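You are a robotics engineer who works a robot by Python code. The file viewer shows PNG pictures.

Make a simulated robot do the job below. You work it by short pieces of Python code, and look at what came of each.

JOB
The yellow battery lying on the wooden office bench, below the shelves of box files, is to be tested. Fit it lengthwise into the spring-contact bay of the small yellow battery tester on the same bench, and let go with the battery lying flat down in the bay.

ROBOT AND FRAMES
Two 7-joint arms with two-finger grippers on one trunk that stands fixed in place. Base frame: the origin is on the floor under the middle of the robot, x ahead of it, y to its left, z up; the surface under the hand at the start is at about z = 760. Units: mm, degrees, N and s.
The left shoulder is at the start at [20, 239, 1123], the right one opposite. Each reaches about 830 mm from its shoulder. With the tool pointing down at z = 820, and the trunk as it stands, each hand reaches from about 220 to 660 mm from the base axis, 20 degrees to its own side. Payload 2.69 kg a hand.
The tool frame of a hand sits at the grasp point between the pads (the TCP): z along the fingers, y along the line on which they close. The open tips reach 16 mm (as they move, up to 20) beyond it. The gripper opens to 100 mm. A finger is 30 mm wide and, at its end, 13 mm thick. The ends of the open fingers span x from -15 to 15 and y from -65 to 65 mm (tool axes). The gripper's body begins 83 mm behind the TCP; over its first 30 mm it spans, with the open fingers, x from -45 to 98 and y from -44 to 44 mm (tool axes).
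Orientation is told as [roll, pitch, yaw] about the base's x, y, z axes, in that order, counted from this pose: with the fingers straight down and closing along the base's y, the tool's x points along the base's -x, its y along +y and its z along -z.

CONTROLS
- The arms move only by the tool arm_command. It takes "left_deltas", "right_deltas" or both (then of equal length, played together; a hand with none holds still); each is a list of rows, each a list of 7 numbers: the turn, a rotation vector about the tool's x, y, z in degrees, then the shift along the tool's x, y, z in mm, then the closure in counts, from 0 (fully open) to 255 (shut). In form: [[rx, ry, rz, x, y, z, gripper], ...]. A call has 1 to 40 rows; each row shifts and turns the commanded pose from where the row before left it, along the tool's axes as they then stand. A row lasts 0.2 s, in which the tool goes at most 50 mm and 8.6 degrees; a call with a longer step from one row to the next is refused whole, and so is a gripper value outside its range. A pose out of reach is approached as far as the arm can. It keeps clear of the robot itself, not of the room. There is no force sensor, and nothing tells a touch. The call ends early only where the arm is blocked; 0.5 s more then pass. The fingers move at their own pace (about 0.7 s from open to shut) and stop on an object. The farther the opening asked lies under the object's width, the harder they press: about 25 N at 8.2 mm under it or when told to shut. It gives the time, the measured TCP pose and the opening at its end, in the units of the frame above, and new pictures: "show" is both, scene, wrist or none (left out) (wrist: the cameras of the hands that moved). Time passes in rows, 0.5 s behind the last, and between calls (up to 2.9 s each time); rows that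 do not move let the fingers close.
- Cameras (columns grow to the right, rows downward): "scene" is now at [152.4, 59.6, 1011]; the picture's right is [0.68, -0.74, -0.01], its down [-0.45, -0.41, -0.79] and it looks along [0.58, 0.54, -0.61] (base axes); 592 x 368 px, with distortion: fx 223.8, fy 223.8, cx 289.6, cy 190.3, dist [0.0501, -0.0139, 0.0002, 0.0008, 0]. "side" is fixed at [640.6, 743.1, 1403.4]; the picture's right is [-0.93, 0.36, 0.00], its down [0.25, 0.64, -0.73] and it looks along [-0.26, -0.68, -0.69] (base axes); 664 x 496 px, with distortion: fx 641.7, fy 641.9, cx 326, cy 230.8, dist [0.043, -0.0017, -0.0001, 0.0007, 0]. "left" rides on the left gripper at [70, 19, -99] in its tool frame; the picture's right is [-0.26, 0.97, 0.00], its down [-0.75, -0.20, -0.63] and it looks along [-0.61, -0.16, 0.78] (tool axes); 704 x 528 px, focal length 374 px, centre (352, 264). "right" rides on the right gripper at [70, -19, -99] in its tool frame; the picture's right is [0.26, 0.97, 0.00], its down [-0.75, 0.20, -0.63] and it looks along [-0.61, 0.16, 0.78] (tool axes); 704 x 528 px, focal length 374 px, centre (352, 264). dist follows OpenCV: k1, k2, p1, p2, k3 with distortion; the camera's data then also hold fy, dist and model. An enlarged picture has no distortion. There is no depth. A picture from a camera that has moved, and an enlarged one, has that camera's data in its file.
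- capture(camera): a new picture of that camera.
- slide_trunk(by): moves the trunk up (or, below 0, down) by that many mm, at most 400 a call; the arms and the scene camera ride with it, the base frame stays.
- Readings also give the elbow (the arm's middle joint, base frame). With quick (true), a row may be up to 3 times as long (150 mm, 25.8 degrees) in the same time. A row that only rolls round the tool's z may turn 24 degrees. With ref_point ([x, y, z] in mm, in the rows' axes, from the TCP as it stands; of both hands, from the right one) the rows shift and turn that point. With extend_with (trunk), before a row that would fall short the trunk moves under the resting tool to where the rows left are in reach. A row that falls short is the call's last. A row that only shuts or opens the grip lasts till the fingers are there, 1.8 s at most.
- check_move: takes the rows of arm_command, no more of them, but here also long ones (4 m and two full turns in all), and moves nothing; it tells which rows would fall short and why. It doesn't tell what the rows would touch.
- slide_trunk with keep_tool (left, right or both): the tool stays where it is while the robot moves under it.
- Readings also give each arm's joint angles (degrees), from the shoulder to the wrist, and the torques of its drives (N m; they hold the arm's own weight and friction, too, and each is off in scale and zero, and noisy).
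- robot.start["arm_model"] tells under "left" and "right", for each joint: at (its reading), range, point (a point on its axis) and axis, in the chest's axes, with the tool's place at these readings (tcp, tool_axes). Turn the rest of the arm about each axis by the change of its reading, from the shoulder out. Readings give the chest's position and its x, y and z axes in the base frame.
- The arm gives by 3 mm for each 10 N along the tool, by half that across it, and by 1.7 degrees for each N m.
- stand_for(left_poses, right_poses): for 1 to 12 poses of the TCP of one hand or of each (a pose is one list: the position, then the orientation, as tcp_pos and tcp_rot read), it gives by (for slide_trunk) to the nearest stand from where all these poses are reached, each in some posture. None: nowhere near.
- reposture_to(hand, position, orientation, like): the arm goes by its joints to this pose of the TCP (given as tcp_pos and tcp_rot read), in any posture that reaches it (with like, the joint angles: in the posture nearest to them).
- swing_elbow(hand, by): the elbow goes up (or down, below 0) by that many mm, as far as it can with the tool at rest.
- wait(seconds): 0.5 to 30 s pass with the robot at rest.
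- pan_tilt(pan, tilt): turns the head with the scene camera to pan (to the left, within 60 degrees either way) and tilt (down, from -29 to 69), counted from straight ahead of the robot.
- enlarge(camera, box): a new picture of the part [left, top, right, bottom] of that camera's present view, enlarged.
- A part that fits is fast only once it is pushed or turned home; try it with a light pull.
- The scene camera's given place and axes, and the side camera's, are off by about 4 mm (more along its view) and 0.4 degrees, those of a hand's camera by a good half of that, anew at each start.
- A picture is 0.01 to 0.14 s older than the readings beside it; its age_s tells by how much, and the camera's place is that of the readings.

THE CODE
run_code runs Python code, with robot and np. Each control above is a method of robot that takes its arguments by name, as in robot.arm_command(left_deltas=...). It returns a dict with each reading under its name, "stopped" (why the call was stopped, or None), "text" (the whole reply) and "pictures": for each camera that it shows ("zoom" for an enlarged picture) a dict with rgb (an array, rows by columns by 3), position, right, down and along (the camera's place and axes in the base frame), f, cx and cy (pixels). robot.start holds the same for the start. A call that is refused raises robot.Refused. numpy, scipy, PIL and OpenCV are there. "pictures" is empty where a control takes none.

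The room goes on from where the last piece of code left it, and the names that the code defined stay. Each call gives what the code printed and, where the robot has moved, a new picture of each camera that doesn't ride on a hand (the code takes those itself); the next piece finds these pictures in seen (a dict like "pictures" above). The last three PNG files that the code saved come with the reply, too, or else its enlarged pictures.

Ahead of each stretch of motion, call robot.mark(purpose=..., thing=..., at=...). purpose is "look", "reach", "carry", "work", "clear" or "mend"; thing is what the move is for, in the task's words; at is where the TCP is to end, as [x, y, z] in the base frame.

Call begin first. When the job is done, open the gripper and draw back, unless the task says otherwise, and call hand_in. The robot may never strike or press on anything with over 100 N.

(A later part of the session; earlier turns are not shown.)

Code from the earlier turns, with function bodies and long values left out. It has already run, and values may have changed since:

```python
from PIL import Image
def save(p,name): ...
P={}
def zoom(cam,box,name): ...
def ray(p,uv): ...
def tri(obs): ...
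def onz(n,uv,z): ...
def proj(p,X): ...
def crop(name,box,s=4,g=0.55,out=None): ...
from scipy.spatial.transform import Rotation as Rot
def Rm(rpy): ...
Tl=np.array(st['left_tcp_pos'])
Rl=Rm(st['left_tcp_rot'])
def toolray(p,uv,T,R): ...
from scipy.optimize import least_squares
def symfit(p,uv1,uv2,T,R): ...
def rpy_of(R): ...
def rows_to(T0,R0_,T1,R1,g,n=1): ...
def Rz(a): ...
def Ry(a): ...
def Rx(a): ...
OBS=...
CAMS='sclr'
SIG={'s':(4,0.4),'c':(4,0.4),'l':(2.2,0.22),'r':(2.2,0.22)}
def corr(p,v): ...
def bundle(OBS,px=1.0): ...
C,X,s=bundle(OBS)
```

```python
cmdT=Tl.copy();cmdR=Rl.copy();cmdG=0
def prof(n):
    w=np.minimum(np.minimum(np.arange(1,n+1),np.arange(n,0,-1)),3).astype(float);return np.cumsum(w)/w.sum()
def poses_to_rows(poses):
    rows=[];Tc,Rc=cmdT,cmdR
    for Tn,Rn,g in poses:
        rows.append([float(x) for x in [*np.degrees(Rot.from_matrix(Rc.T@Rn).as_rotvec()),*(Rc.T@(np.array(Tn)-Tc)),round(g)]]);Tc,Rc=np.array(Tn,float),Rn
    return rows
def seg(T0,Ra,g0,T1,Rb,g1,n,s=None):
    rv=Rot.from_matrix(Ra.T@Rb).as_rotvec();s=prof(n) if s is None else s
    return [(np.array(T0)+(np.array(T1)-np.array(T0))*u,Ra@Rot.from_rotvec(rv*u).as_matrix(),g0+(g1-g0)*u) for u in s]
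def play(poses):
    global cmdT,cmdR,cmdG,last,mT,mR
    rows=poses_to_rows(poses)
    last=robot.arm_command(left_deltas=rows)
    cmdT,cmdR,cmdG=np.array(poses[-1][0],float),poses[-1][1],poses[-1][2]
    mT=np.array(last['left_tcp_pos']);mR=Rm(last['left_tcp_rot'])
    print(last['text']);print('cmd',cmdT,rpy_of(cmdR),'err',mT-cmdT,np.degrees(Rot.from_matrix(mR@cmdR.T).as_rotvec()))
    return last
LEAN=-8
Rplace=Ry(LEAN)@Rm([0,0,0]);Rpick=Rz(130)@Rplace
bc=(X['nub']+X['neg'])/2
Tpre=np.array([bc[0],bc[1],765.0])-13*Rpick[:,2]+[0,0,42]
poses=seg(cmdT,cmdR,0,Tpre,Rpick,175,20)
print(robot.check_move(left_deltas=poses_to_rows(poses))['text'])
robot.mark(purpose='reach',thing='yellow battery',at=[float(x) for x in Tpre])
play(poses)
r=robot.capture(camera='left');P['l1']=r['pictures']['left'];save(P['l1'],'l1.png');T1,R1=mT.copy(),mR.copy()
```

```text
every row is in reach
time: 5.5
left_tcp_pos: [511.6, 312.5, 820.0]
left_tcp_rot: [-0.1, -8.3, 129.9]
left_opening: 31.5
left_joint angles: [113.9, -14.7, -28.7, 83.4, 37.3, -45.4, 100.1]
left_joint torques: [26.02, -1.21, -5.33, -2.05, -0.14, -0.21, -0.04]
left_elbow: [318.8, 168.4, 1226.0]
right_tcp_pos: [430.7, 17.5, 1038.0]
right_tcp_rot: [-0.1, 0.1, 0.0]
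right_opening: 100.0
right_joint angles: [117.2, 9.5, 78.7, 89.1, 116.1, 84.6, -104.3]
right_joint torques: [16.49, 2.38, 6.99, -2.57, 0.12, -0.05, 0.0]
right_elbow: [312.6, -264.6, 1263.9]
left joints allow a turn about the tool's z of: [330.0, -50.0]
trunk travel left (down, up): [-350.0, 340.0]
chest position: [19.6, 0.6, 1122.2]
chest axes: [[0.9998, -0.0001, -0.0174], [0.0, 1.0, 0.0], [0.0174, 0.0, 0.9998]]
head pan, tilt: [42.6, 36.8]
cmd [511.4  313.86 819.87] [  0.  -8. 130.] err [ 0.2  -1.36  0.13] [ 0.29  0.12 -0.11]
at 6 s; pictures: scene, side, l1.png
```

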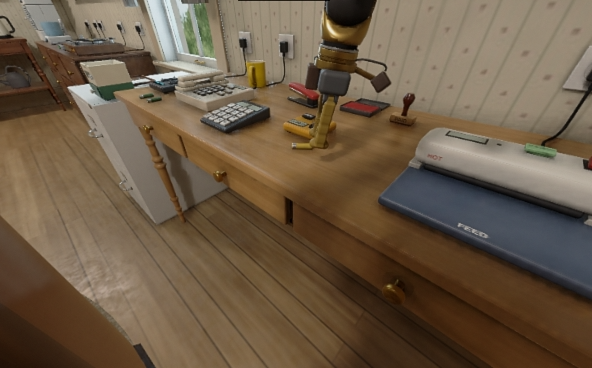

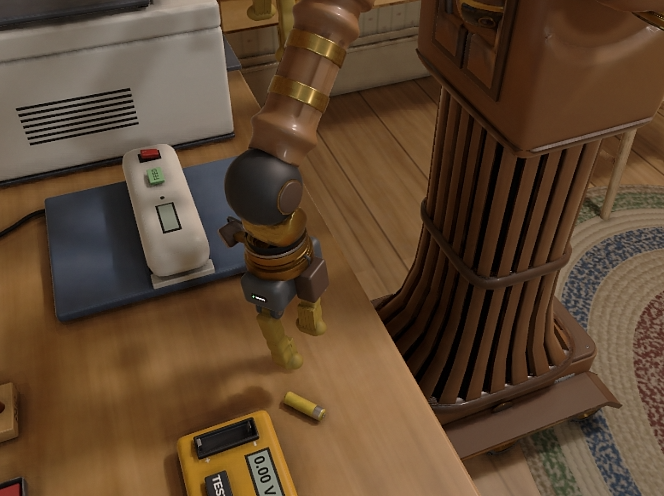

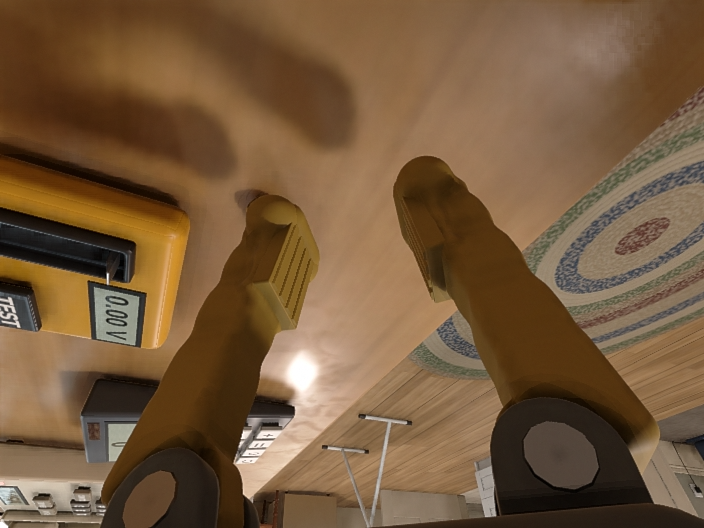

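```python
p=zoom('side',[250,365,360,448],'s_bat2');
zoom('scene',[275,125,335,163],'c_bat2')
zoom('right',[540,170,657,258],'r_bat2')
```

```text
s_bat2 6.05 times; it has an f, cx and cy of its own 3880.7 458.6 -809.4 (498, 664, 3)
c_bat2 9.87 times; it has an f, cx and cy of its own 2209.7 144.8 641.6 (373, 592, 3)
r_bat2 6.00 times; it has an f, cx and cy of its own 2243.9 -1127.0 564.0 (528, 704, 3)
at 6 s; pictures: s_bat2.png, c_bat2.png, r_bat2.png
```

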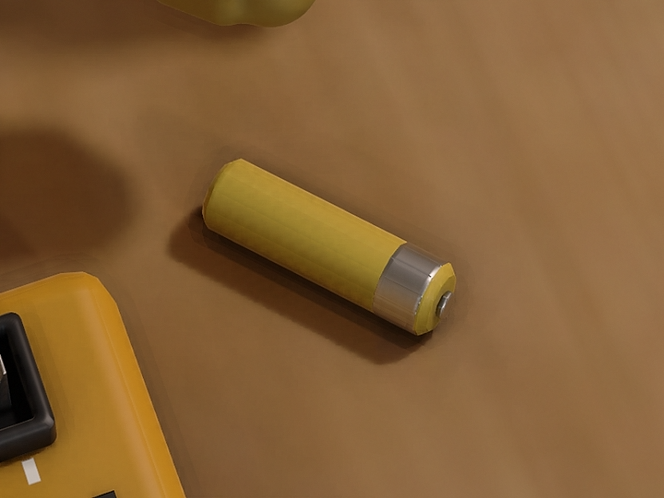

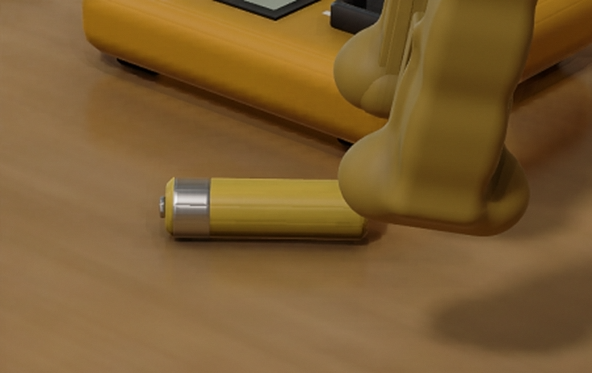

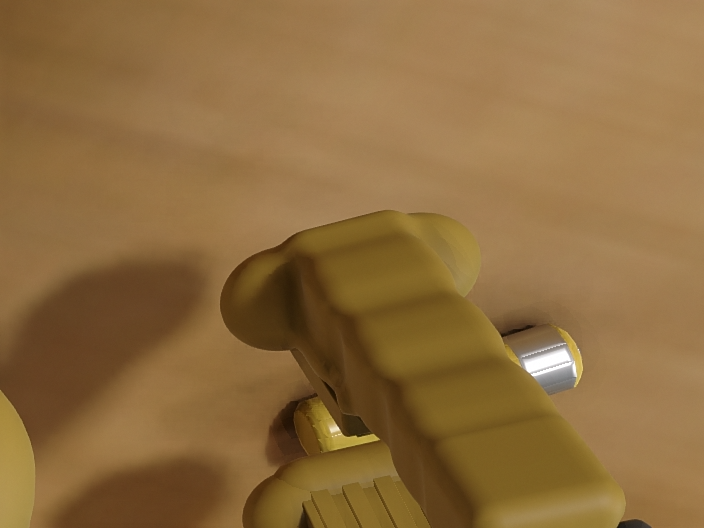

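```python
def cp(n): return corr(P[n],C[n[0]])
def tri2(obs):
    A=np.zeros((3,3));b=np.zeros(3);rs=[]
    for n,uv in obs:
        o,d=ray(cp(n),uv);M=np.eye(3)-np.outer(d,d);A+=M;b+=M@o;rs.append((o,M))
    x=np.linalg.solve(A,b)
    return x,[round(float(np.linalg.norm(M@(x-o))),2) for o,M in rs]
def onz2(n,uv,z):
    o,d=ray(cp(n),uv);return o+d*(z-o[2])/d[2]
print(tri2([('s_bat2',(444,304)),('c_bat2',(162,207))]))
print(onz2('s_bat2',(444,304),765),onz2('s_bat2',(219,194),765))
print('old',onz2('s_bat',(449,299),765),onz2('s_bat',(231,205),765))
r=robot.wait(seconds=1.0);print(r['time'],r['left_tcp_pos'])
zoom('side',[250,365,360,448],'s_bat3')
zoom('left',[200,150,400,300],'l_f2')
```

```text
(array([509.71, 389.45, 764.31]), [0.24, 0.24])
[510.02 389.65 765.  ] [541.28 352.97 765.  ]
old [494.39 334.63 765.  ] [527.11 298.45 765.  ]
6.5 [511.6, 312.4, 820.1]
s_bat3 6.05 times; it has an f, cx and cy of its own 3880.7 458.6 -809.4 (498, 664, 3)
l_f2 3.52 times; it has an f, cx and cy of its own 1316.4 535.0 401.3 (528, 704, 3)
at 7 s; pictures: scene, side, s_bat3.png, l_f2.png
```

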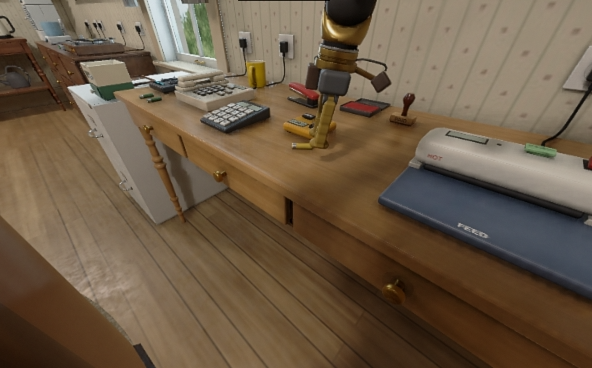

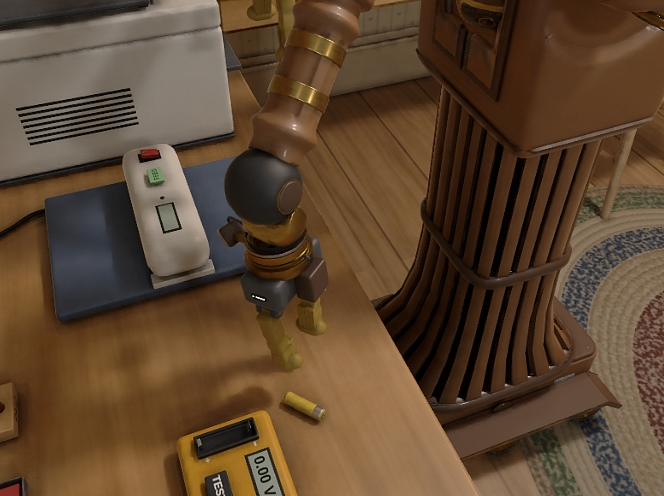

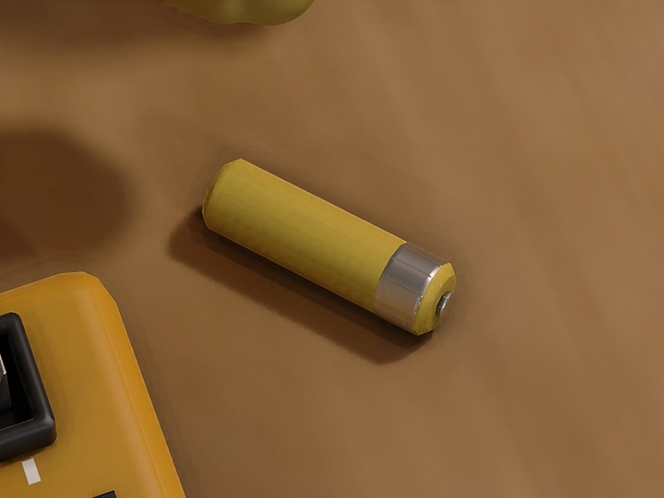

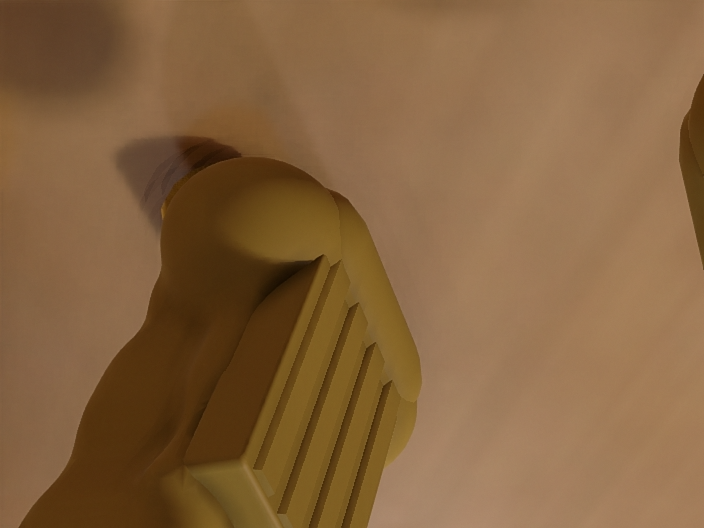

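```python
zoom('side',[175,400,285,483],'s_bay1')
zoom('left',[220,180,380,340],'l_f3')
zoom('left',[340,140,500,320],'l_f4')
```

```text
s_bay1 6.06 times; it has an f, cx and cy of its own 3889.7 911.3 -1020.4 (498, 664, 3)
l_f3 3.30 times; it has an f, cx and cy of its own 1234.2 523.6 277.2 (528, 704, 3)
l_f4 2.93 times; it has an f, cx and cy of its own 1097.0 152.5 363.7 (528, 704, 3)
at 7 s; pictures: s_bay1.png, l_f3.png, l_f4.png
```

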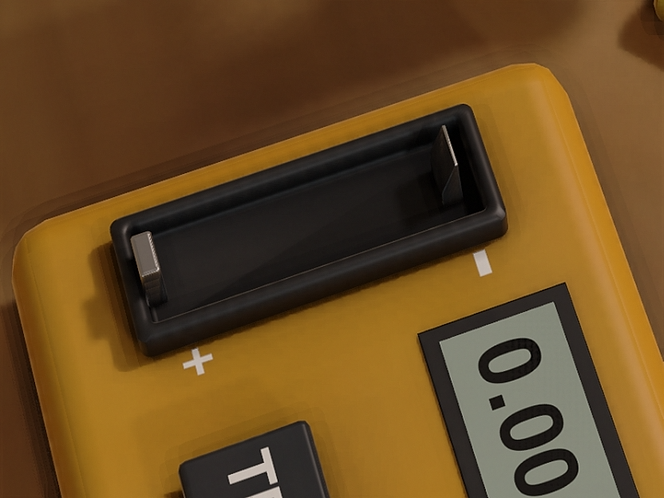

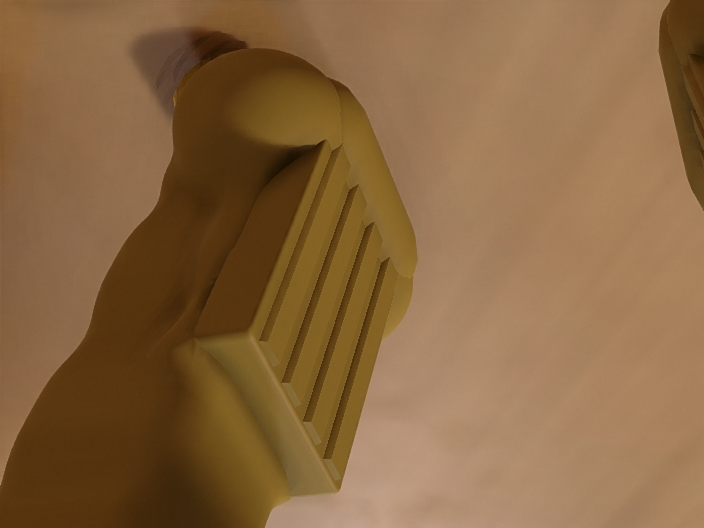

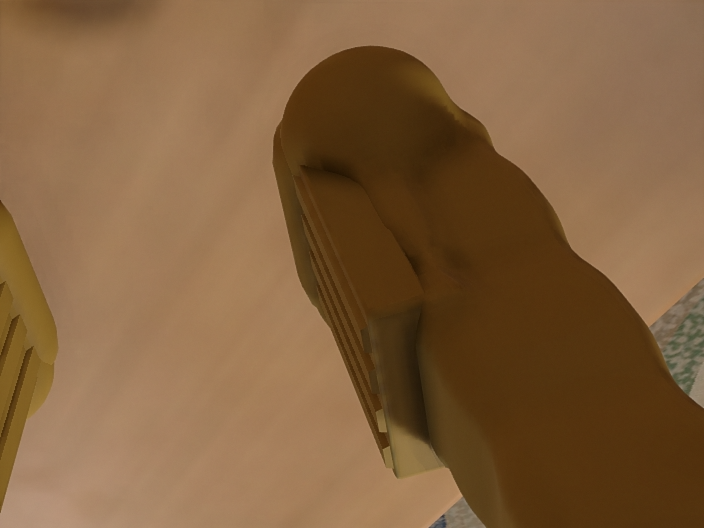

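```python
Tq=np.array(r['left_tcp_pos']);Rq=Rm(r['left_tcp_rot'])
print(toolray(P['l_f3'],(0,0),Tq,Rq)[0])
a=symfit(P['l_f3'],(249,333),(341,491),Tq,Rq);print(a)
b=symfit(P['l_f4'],(376,317),(398,478),Tq,Rq);print(b)
def onx(p,uv,x,T,R):
    o,d=toolray(p,uv,T,R);return o+d*(x-o[0])/d[0]
print('tip-end of pad', onx(P['l_f3'],(326,141),10.1,Tq,Rq),onx(P['l_f4'],(302,167),10.1,Tq,Rq))
print('open: ',onx(P['l_fing'],(362,142),10.1,Tl,Rl),onx(P['l_fing2'],(219,156),10.1,Tl,Rl))
# silhouettes of the tips seen from the scene camera
for uv in [(370,219),(430,230),(490,236),(338,180),(529,190)]:
    o,d=toolray(cp('c_bat2'),uv,T1,R1);print(uv,o+d*(22-o[1])/d[1],d)
```

```text
[ 70.43  18.45 -99.24]
(array([ 10.38, -21.22, -21.96]), array([ 2.26, -1.23, -2.54,  1.38]))
(array([ 10.17,  22.25, -21.98]), array([-2.95,  0.52,  3.33, -0.59]))
tip-end of pad [ 10.1  -18.5    6.71] [10.1  19.01  6.62]
open:  [ 10.1  -49.24   2.38] [10.1  49.82  3.58]
(370, 219) [-10.69  22.    24.55] [ 0.11 -0.89  0.44]
(430, 230) [ 1.98 22.   25.09] [ 0.14 -0.89  0.44]
(490, 236) [14.43 22.   24.52] [ 0.17 -0.88  0.44]
(338, 180) [-18.78  22.    16.95] [ 0.1  -0.9   0.43]
(529, 190) [19.89 22.   13.15] [ 0.18 -0.89  0.42]
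at 7 s; pictures: none, as the robot has not moved
```

```python
nub=np.array([509.85,389.5,764.8]);neg=np.array([541.1,352.4,764.8])
ax=(nub-neg)/np.linalg.norm(nub-neg);yawb=np.degrees(np.arctan2(ax[1],ax[0]));print(yawb,np.linalg.norm(nub-neg))
LEAN=-2.5
Rplace=Ry(LEAN)@Rm([0,0,0]);Rpick=Rz(yawb)@Rplace
gp=nub-27.5*ax   # grip point: a little toward the minus end
Thov=gp-13*Rpick[:,2]+[0,0,25]
print(gp,Thov)
robot.mark(purpose='reach',thing='yellow battery',at=[float(x) for x in Thov])
r=robot.slide_trunk(by=-90,keep_tool='left');print(r['text'])
```

```text
130.10804039282402 48.50744788174288
[527.57 368.47 764.8 ] [527.93 368.03 802.79]
time: 9.1
left_tcp_pos: [511.7, 312.3, 820.2]
left_tcp_rot: [-0.1, -8.3, 129.9]
left_opening: 31.5
left_joint angles: [124.5, -16.5, -30.5, 85.9, 34.0, -54.2, 100.5]
left_joint torques: [23.94, 0.27, -5.76, -2.68, -0.12, -0.1, -0.09]
left_elbow: [292.7, 161.2, 1186.6]
right_tcp_pos: [430.5, 16.9, 948.7]
right_tcp_rot: [-0.1, 0.1, 0.0]
right_opening: 100.0
right_joint angles: [117.1, 9.5, 78.6, 88.8, 116.1, 84.6, -104.6]
right_joint torques: [16.12, 2.46, 6.96, -2.5, 0.12, -0.03, -0.02]
right_elbow: [309.1, -266.1, 1176.2]
trunk travel left (down, up): [-260.0, 430.0]
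chest position: [17.9, -0.0, 1033.0]
chest axes: [[0.9998, 0.0, -0.0174], [0.0, 1.0, 0.0], [0.0174, 0.0, 0.9998]]
head pan, tilt: [40.2, 36.8]
at 9 s; pictures: scene, side
```

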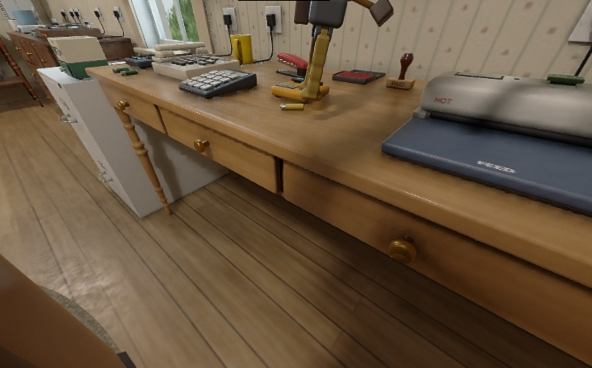

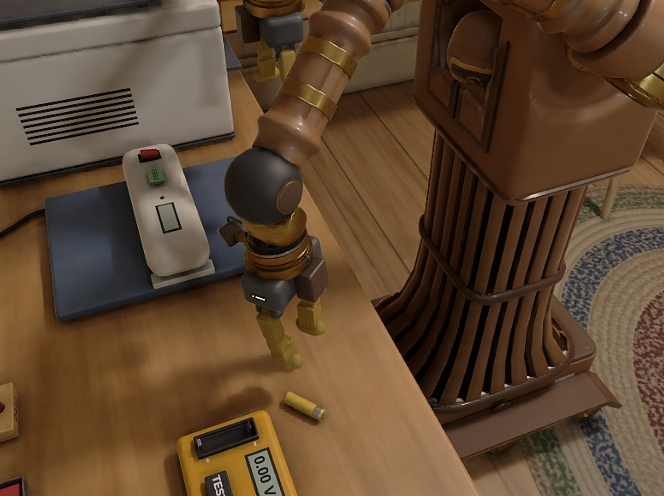

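```python
for uv in [(530,64),(560,82),(600,190),(640,295),(300,134)]: print(onz2('s_bay',uv,770),onz2('s_bay',uv,778))
Tg=gp-13*Rpick[:,2]
Tb=np.array([616,389,807.])
poses=seg(cmdT,cmdR,cmdG,Thov,Rpick,184,7)
test=poses+[(Tg,Rpick,184),(Tg+[0,0,50],Rpick,184)]+seg(Tg+[0,0,50],Rpick,255,Tb+[0,0,25],Rplace,255,4)+[(Tb,Rplace,255),(Tb+[10,0,-5],Rplace,255)]
print(robot.check_move(left_deltas=poses_to_rows(test))['text'])
play(poses)
T2,R2=mT.copy(),mR.copy()
r=robot.capture(camera='left');P['l2']=r['pictures']['left'];save(P['l2'],'l2.png')
zoom('left',[270,110,446,242],'l_bat4')
zoom('scene',[260,75,340,125],'c_bat4')
```

```text
[571.34 362.4  770.  ] [572.23 367.21 778.  ]
[567.31 367.89 770.  ] [568.25 372.63 778.  ]
[567.04 391.05 770.  ] [567.98 395.5  778.  ]
[566.61 412.68 770.  ] [567.55 416.85 778.  ]
[614.16 361.16 770.  ] [614.5  365.99 778.  ]
every row is in reach
time: 11.0
left_tcp_pos: [526.6, 367.7, 802.7]
left_tcp_rot: [0.1, -2.6, 130.0]
left_opening: 27.9
left_joint angles: [121.8, -5.7, -30.5, 81.0, 34.7, -51.4, 93.9]
left_joint torques: [25.68, -1.68, -4.71, -3.09, -0.06, -0.02, -0.1]
left_elbow: [309.8, 223.6, 1183.4]
right_tcp_pos: [430.5, 16.9, 948.6]
right_tcp_rot: [-0.1, 0.1, 0.0]
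right_opening: 100.0
right_joint angles: [117.1, 9.5, 78.6, 88.9, 116.0, 84.6, -104.6]
right_joint torques: [16.59, 1.7, 6.84, -2.73, 0.13, -0.05, -0.01]
right_elbow: [310.9, -261.3, 1176.6]
left joints allow a turn about the tool's z of: [320.0, -90.0]
trunk travel left (down, up): [-260.0, 430.0]
chest position: [17.9, 0.1, 1033.0]
chest axes: [[0.9998, 0.0, -0.0173], [0.0, 1.0, -0.0001], [0.0173, 0.0001, 0.9998]]
head pan, tilt: [40.2, 36.8]
cmd [527.93 368.03 802.79] [  0.    -2.5  130.11] err [-1.33 -0.33 -0.09] [ 0.01  0.14 -0.1 ]
l_bat4 4.00 times; it has an f, cx and cy of its own 1496.0 328.0 616.0 (528, 704, 3)
c_bat4 7.45 times; it has an f, cx and cy of its own 1666.4 219.6 852.1 (373, 592, 3)
at 11 s; pictures: scene, side, l2.png, l_bat4.png, c_bat4.png
```

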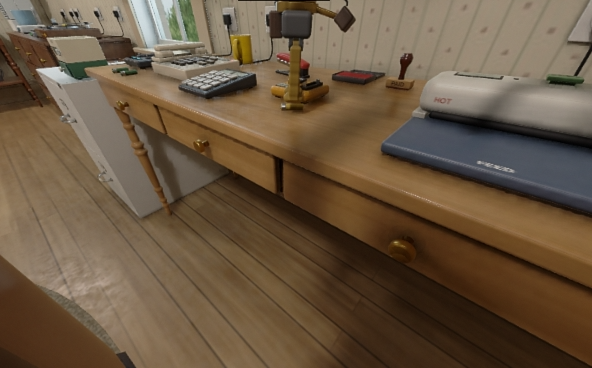

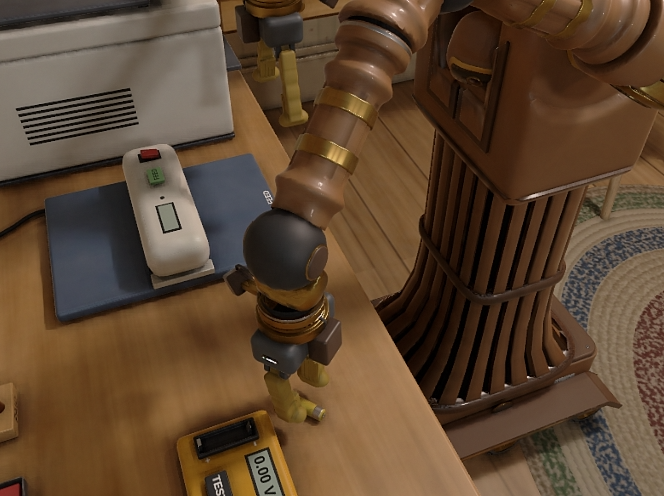

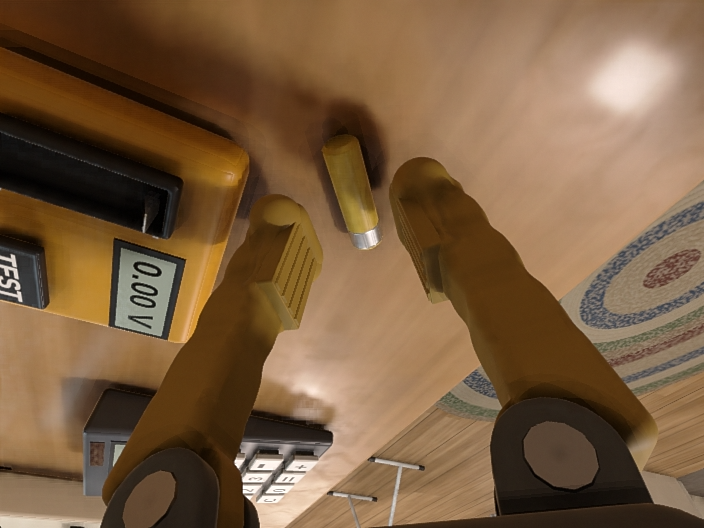

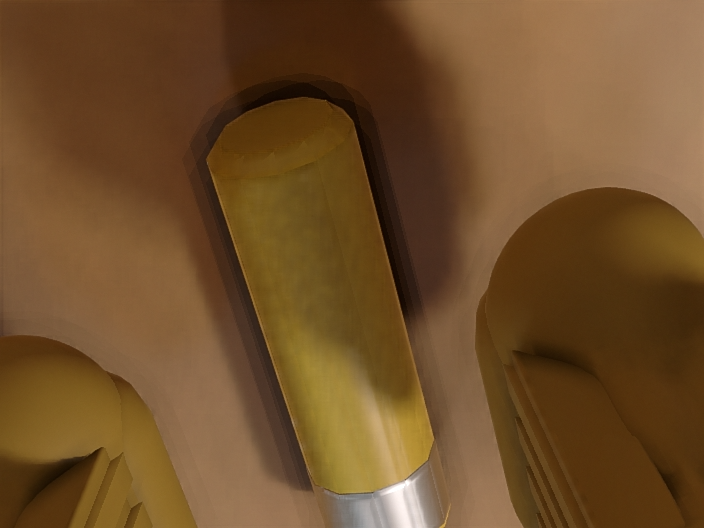

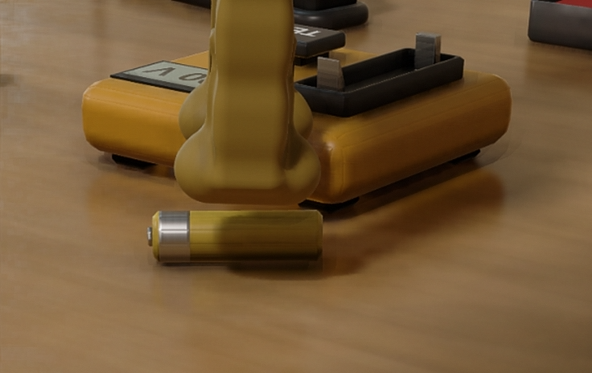

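```python
def ext(p,T,R): return R.T@(p['position']-T),R.T@np.array([p['right'],p['down'],p['along']]).T
E=[ext(P['l0'],Tl,Rl),ext(P['l1'],T1,R1),ext(P['l2'],T2,R2)]
np.set_printoptions(precision=3,suppress=True)
for e in E: print(e[0],e[1].T.ravel())
Epos=np.mean([e[0] for e in E],0);ER=Rot.from_matrix([e[1] for e in E]).mean().as_matrix()
def toolcam(p,v=np.zeros(6)):
    q=dict(p);q['position']=Epos.copy();q['right'],q['down'],q['along']=ER.T;return corr(q,v)
padobs=[('l_fing',0,-1,(349,296),(452,437)),('l_fing2',0,1,(227,322),(226,496)),('l_f3',1,-1,(249,333),(341,491)),('l_f4',1,1,(376,317),(398,478))]
def f(v):
    r=[]
    for n,k,sg,u1,u2 in padobs:
        c=toolcam(P[n],v[:6]);w=v[6];y,z=v[7+2*k:9+2*k]
        r+=list((proj(c,[w,sg*y,z])-u1)/2)+list((proj(c,[-w,sg*y,z])-u2)/2)
    return np.r_[r,v[:3]/1.4,v[3:6]/0.15]
s=least_squares(f,[0,0,0,0,0,0,10,42,-23,22,-22]);print(s.x,s.fun);HC=s.x[:6]
print(toolcam(P['l0'],HC)['position'])
def cylaxis(c,L,Rr,rad):
    ns=[]
    mid=ray(c,np.mean([*L,*Rr],0))[1]
    for a,b in (L,Rr):
        n=np.cross(ray(c,a)[1],ray(c,b)[1]);n/=np.linalg.norm(n);ns.append(n*np.sign(n@mid))
    d=np.cross(*ns);d/=np.linalg.norm(d)
    p=np.linalg.solve(np.array([ns[0],ns[1],d]),[rad,rad,0])+c['position']
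    return p,d
c=toolcam(P['l_bat4'],HC)
p,d=cylaxis(c,[(208,162),(313,485)],[(355,125),(433,437)],7.15);p=p-d*p[0]/d[0];print('axis in tool',p,d,'base',T2+R2@p,R2@d)
for z in (36,37,38,39):
    o,dd=ray(c,(283,128));print(o+dd*(z-o[2])/dd[2])
# scene camera: heights
print('scene nub',onz2('c_bat4',(150,236),764.8))
for uv in [(200,203),(250,204),(300,203),(175,170),(321,170)]:
    o,dd=toolray(cp('c_bat4'),uv,T2,R2);print(uv,o+dd*(22-o[1])/dd[1],dd)
for uv in [(240,210),(240,262),(148,236),(323,236)]:
    o,dd=toolray(cp('c_bat4'),uv,T2,R2);print(uv,o+dd*(0-o[1])/dd[1],dd)
```

```text
[ 68.631  17.537 -98.262] [-0.257  0.967 -0.    -0.751 -0.2   -0.63  -0.609 -0.161  0.777]
[ 70.415  18.454 -99.337] [-0.259  0.966  0.    -0.752 -0.202 -0.628 -0.607 -0.163  0.778]
[ 70.719  18.16  -98.378] [-0.255  0.967  0.001 -0.752 -0.198 -0.629 -0.608 -0.162  0.778]
[ -0.404   0.004   0.003  -0.019   0.064   0.079  10.248  42.722 -21.998
  21.568 -22.015] [ 0.847 -0.234  0.263 -0.154  0.498  0.26   0.573  0.114  0.769 -0.379
 -2.012  0.44  -2.034 -0.289  1.131  0.29  -0.289  0.003  0.002 -0.126
  0.428  0.525]
[ 70.021  17.658 -98.659]
axis in tool [ 0.    -0.652 40.724] [ 0.998  0.013 -0.061] base [525.857 369.488 762.017] [ 0.633 -0.774  0.016]
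[21.321  0.604 36.   ]
[20.96   0.478 37.   ]
[20.598  0.351 38.   ]
[20.236  0.224 39.   ]
scene nub [511.581 391.086 764.8  ]
(200, 203) [-11.396  22.     21.786] [-0.009 -0.959  0.284]
(250, 204) [ 2.1   22.    21.598] [ 0.019 -0.959  0.284]
(300, 203) [15.569 22.    20.885] [ 0.047 -0.958  0.282]
(175, 170) [-18.268  22.     13.455] [-0.023 -0.963  0.268]
(321, 170) [20.643 22.    12.161] [ 0.058 -0.962  0.266]
(240, 210) [-0.226  0.    29.863] [ 0.014 -0.958  0.287]
(240, 262) [ 0.341  0.    44.481] [ 0.015 -0.95   0.313]
(148, 236) [-26.255   0.     37.986] [-0.038 -0.953  0.302]
(323, 236) [23.774  0.    36.308] [ 0.061 -0.953  0.298]
at 11 s; pictures: none, as the robot has not moved
```

```python
np.set_printoptions(precision=2,suppress=True)
Tg=cmdT+[0,0,-23.3]+cmdR@np.array([0,-0.6,0])
robot.mark(purpose='reach',thing='yellow battery',at=[float(x) for x in Tg])
poses=seg(cmdT,cmdR,cmdG,Tg,cmdR,cmdG,5,s=[0.25,0.58,0.82,0.95,1.0])+[(Tg,cmdR,cmdG),(Tg,cmdR,255),(Tg,cmdR,255)]
play(poses)
T3,R3=mT.copy(),mR.copy()
zoom('left',[270,110,446,286],'l_bat5')
zoom('scene',[260,75,340,125],'c_bat5')
```

```text
time: 12.9
left_tcp_pos: [527.4, 367.6, 779.2]
left_tcp_rot: [0.1, -2.6, 130.1]
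left_opening: 14.5
left_joint angles: [119.0, -4.9, -29.7, 80.0, 35.2, -49.3, 93.8]
left_joint torques: [24.9, -2.15, -4.7, -3.2, -0.06, -0.15, -0.05]
left_elbow: [312.1, 224.8, 1165.4]
right_tcp_pos: [430.5, 16.9, 948.5]
right_tcp_rot: [-0.1, 0.1, 0.0]
right_opening: 100.0
right_joint angles: [117.1, 9.5, 78.6, 88.8, 116.0, 84.6, -104.6]
right_joint torques: [16.3, 2.14, 7.03, -2.75, 0.13, -0.04, 0.02]
right_elbow: [310.9, -261.3, 1176.6]
left joints allow a turn about the tool's z of: [320.0, -90.0]
trunk travel left (down, up): [-260.0, 430.0]
chest position: [18.0, -0.0, 1032.9]
chest axes: [[0.9998, 0.0, -0.0174], [0.0, 1.0, 0.0], [0.0174, 0.0, 0.9998]]
head pan, tilt: [40.2, 36.8]
cmd [528.39 368.42 779.49] [  0.    -2.5  130.11] err [-0.99 -0.82 -0.29] [ 0.01  0.14 -0.  ]
l_bat5 3.00 times; it has an f, cx and cy of its own 1122.0 334.0 462.0 (528, 704, 3)
c_bat5 7.45 times; it has an f, cx and cy of its own 1666.4 219.6 852.1 (373, 592, 3)
at 13 s; pictures: scene, side, l_bat5.png, c_bat5.png
```

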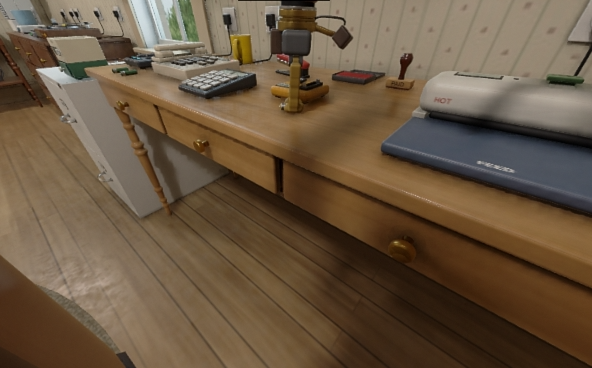

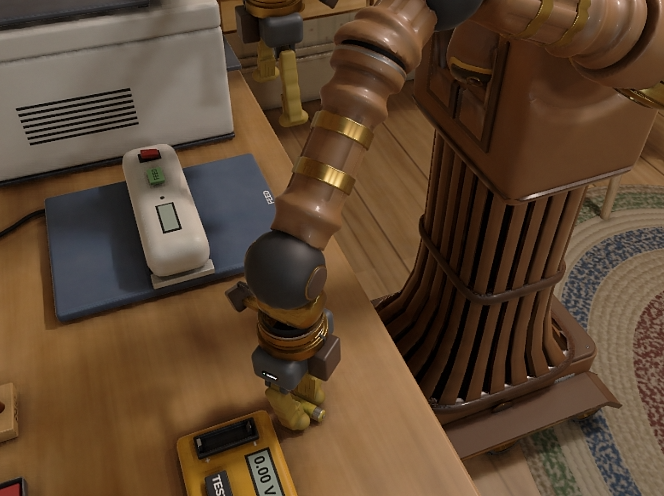

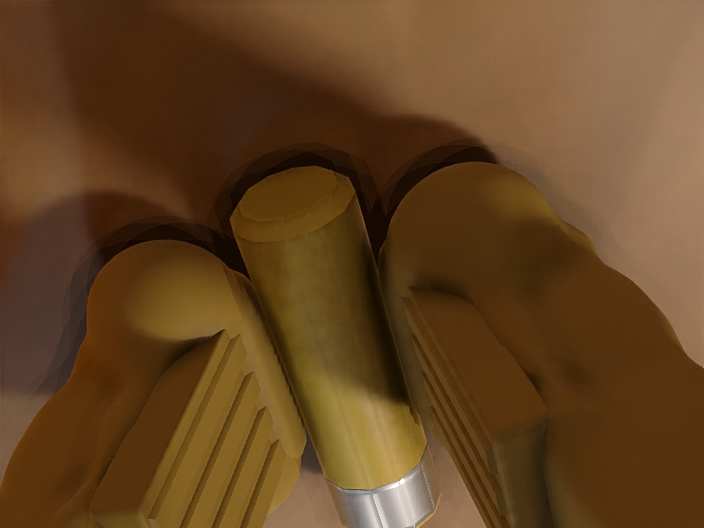

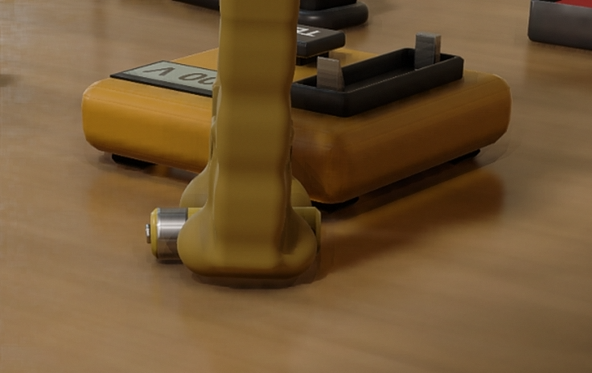

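```python
Tover=np.array([614.5,389.5,826.0])
n=21
u=prof(n)
ur=np.r_[0,0,prof(n-2)]
ut=np.r_[0,0,0,prof(n-3)]
zz=np.interp(np.arange(1,n+1),[0,1,2,3,4,5,6,7,15,18,21],[cmdT[2],784,795,808,820,829,835,838,838,832,826])
rv=Rot.from_matrix(cmdR.T@Rplace).as_rotvec()
poses=[(np.r_[cmdT[:2]+(Tover[:2]-cmdT[:2])*ut[i],zz[i]],cmdR@Rot.from_rotvec(rv*ur[i]).as_matrix(),255) for i in range(n)]
rows=poses_to_rows(poses);print(max(np.linalg.norm(r[:3]) for r in rows))
print(robot.check_move(left_deltas=rows)['text'])
robot.mark(purpose='carry',thing='yellow battery to the bay of the battery tester',at=[614.5,389.5,808.0])
play(poses)
T4,R4=mT.copy(),mR.copy()
r=robot.capture(camera='left');P['l4']=r['pictures']['left'];save(P['l4'],'l4.png')
zoom('left',[250,110,490,290],'l_ov')
zoom('scene',[285,55,345,100],'c_ov')
```

```text
7.653414140754388
every row is in reach
time: 17.7
left_tcp_pos: [613.0, 388.9, 827.8]
left_tcp_rot: [0.0, -2.2, -0.2]
left_opening: 14.5
left_joint angles: [115.6, 13.7, -5.7, 50.1, -0.1, -61.7, -14.8]
left_joint torques: [27.05, -3.07, 0.5, -5.01, -0.04, -0.16, -0.11]
left_elbow: [314.0, 318.2, 1141.2]
right_tcp_pos: [430.5, 17.0, 948.5]
right_tcp_rot: [-0.1, 0.1, 0.0]
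right_opening: 100.0
right_joint angles: [117.1, 9.5, 78.6, 88.9, 116.0, 84.5, -104.6]
right_joint torques: [16.27, 1.44, 6.95, -2.49, 0.1, -0.05, -0.04]
right_elbow: [310.9, -261.3, 1176.6]
left joints allow a turn about the tool's z of: [170.0, -200.0]
trunk travel left (down, up): [-260.0, 430.0]
chest position: [18.0, 0.1, 1032.9]
chest axes: [[0.9998, 0.0, -0.0175], [0.0, 1.0, -0.0001], [0.0175, 0.0001, 0.9998]]
head pan, tilt: [40.2, 36.8]
cmd [614.5 389.5 826. ] [ 0.  -2.5 -0. ] err [-1.5 -0.6  1.8] [ 0.   0.3 -0.2]
l_ov 2.93 times; it has an f, cx and cy of its own 1097.0 299.2 451.7 (528, 704, 3)
c_ov 8.51 times; it has an f, cx and cy of its own 1904.4 82.5 1133.1 (373, 592, 3)
at 18 s; pictures: scene, side, l4.png, l_ov.png, c_ov.png
```

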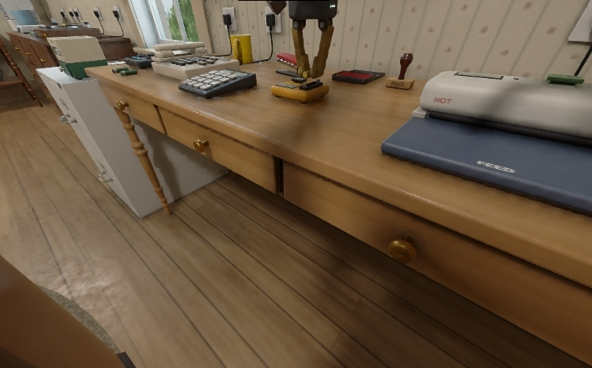

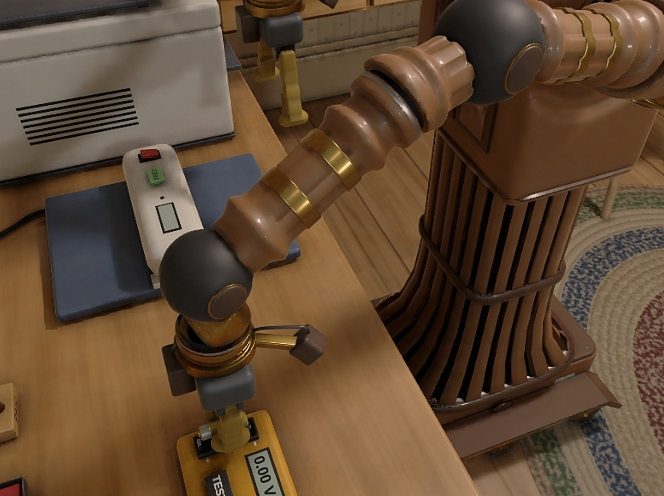

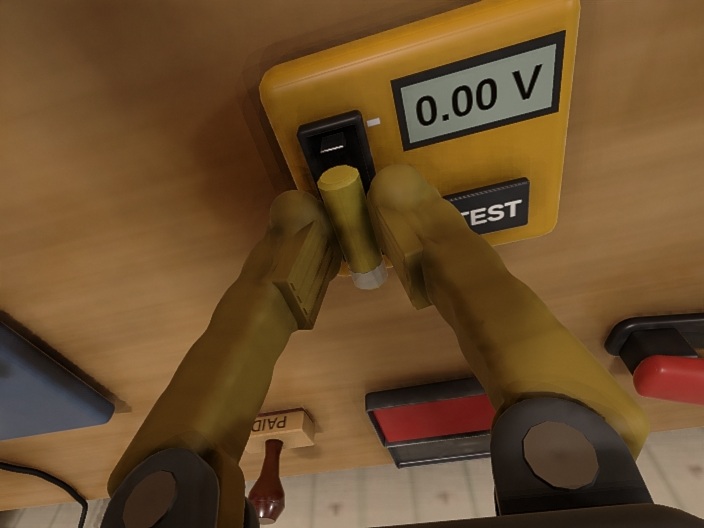

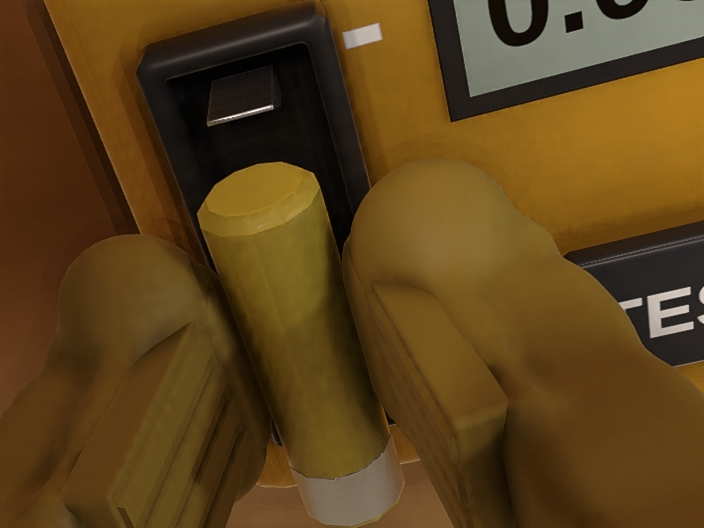

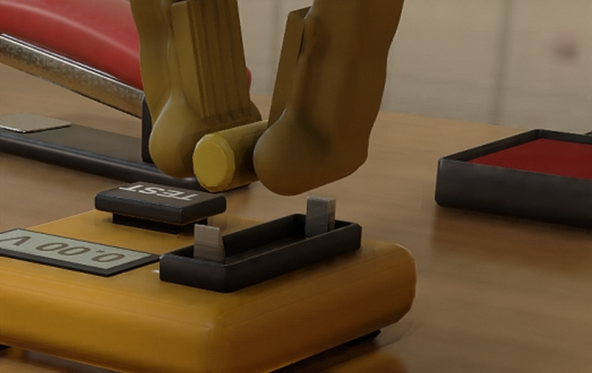

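```python
zoom('side',[175,400,285,483],'s_ov')
zoom('left',[285,105,402,205],'l_ov2')
zoom('right',[530,290,647,378],'r_ov')
```

```text
s_ov 6.06 times; it has an f, cx and cy of its own 3889.7 911.3 -1020.4 (498, 664, 3)
l_ov2 5.28 times; it has an f, cx and cy of its own 1974.7 396.9 839.5 (528, 704, 3)
r_ov 6.00 times; it has an f, cx and cy of its own 2243.9 -1067.0 -156.0 (528, 704, 3)
at 18 s; pictures: s_ov.png, l_ov2.png, r_ov.png
```

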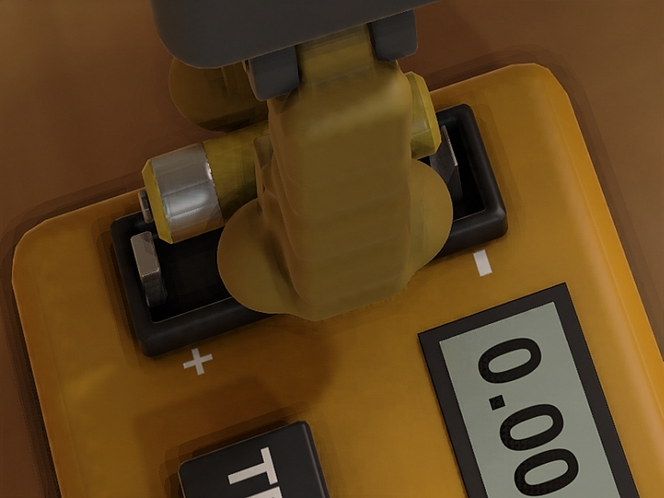

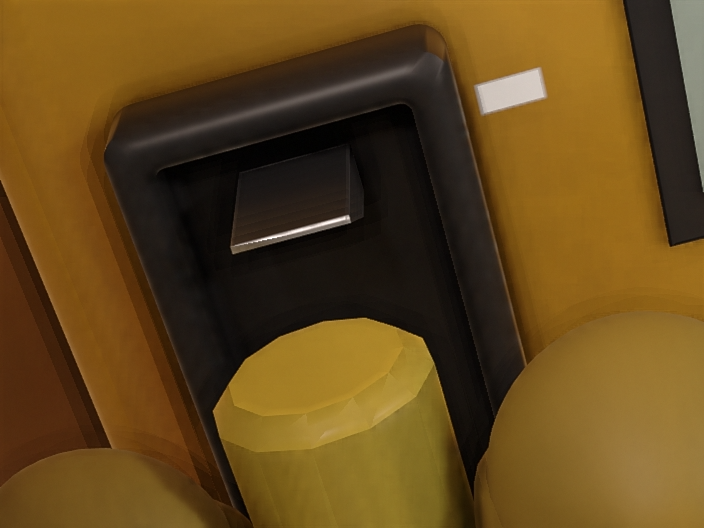

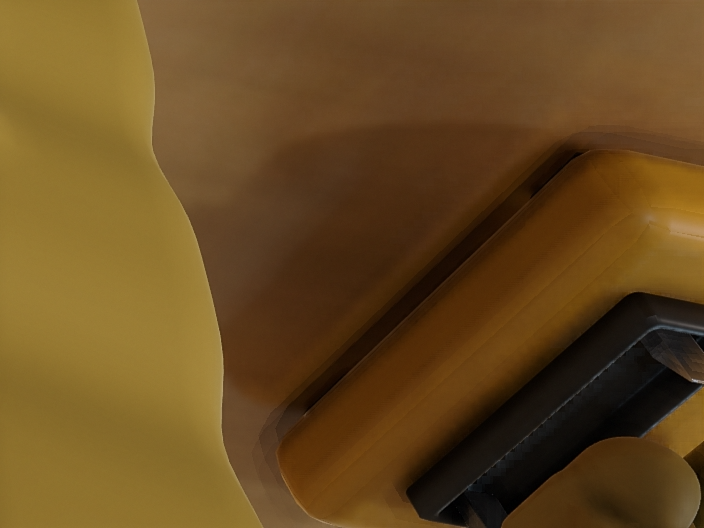

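```python
a=crop('s_ov',(115,140,245,320),5,0.6);b=crop('s_ov',(385,50,515,230),5,0.6)
Image.fromarray(np.hstack([a,b])).save('a.png')
crop('c_ov',(150,120,370,300),5,0.6,'b.png')
crop('l_ov2',(190,130,460,470),3,0.7,'c.png')
```

```text
at 18 s; pictures: a.png, b.png, c.png
```

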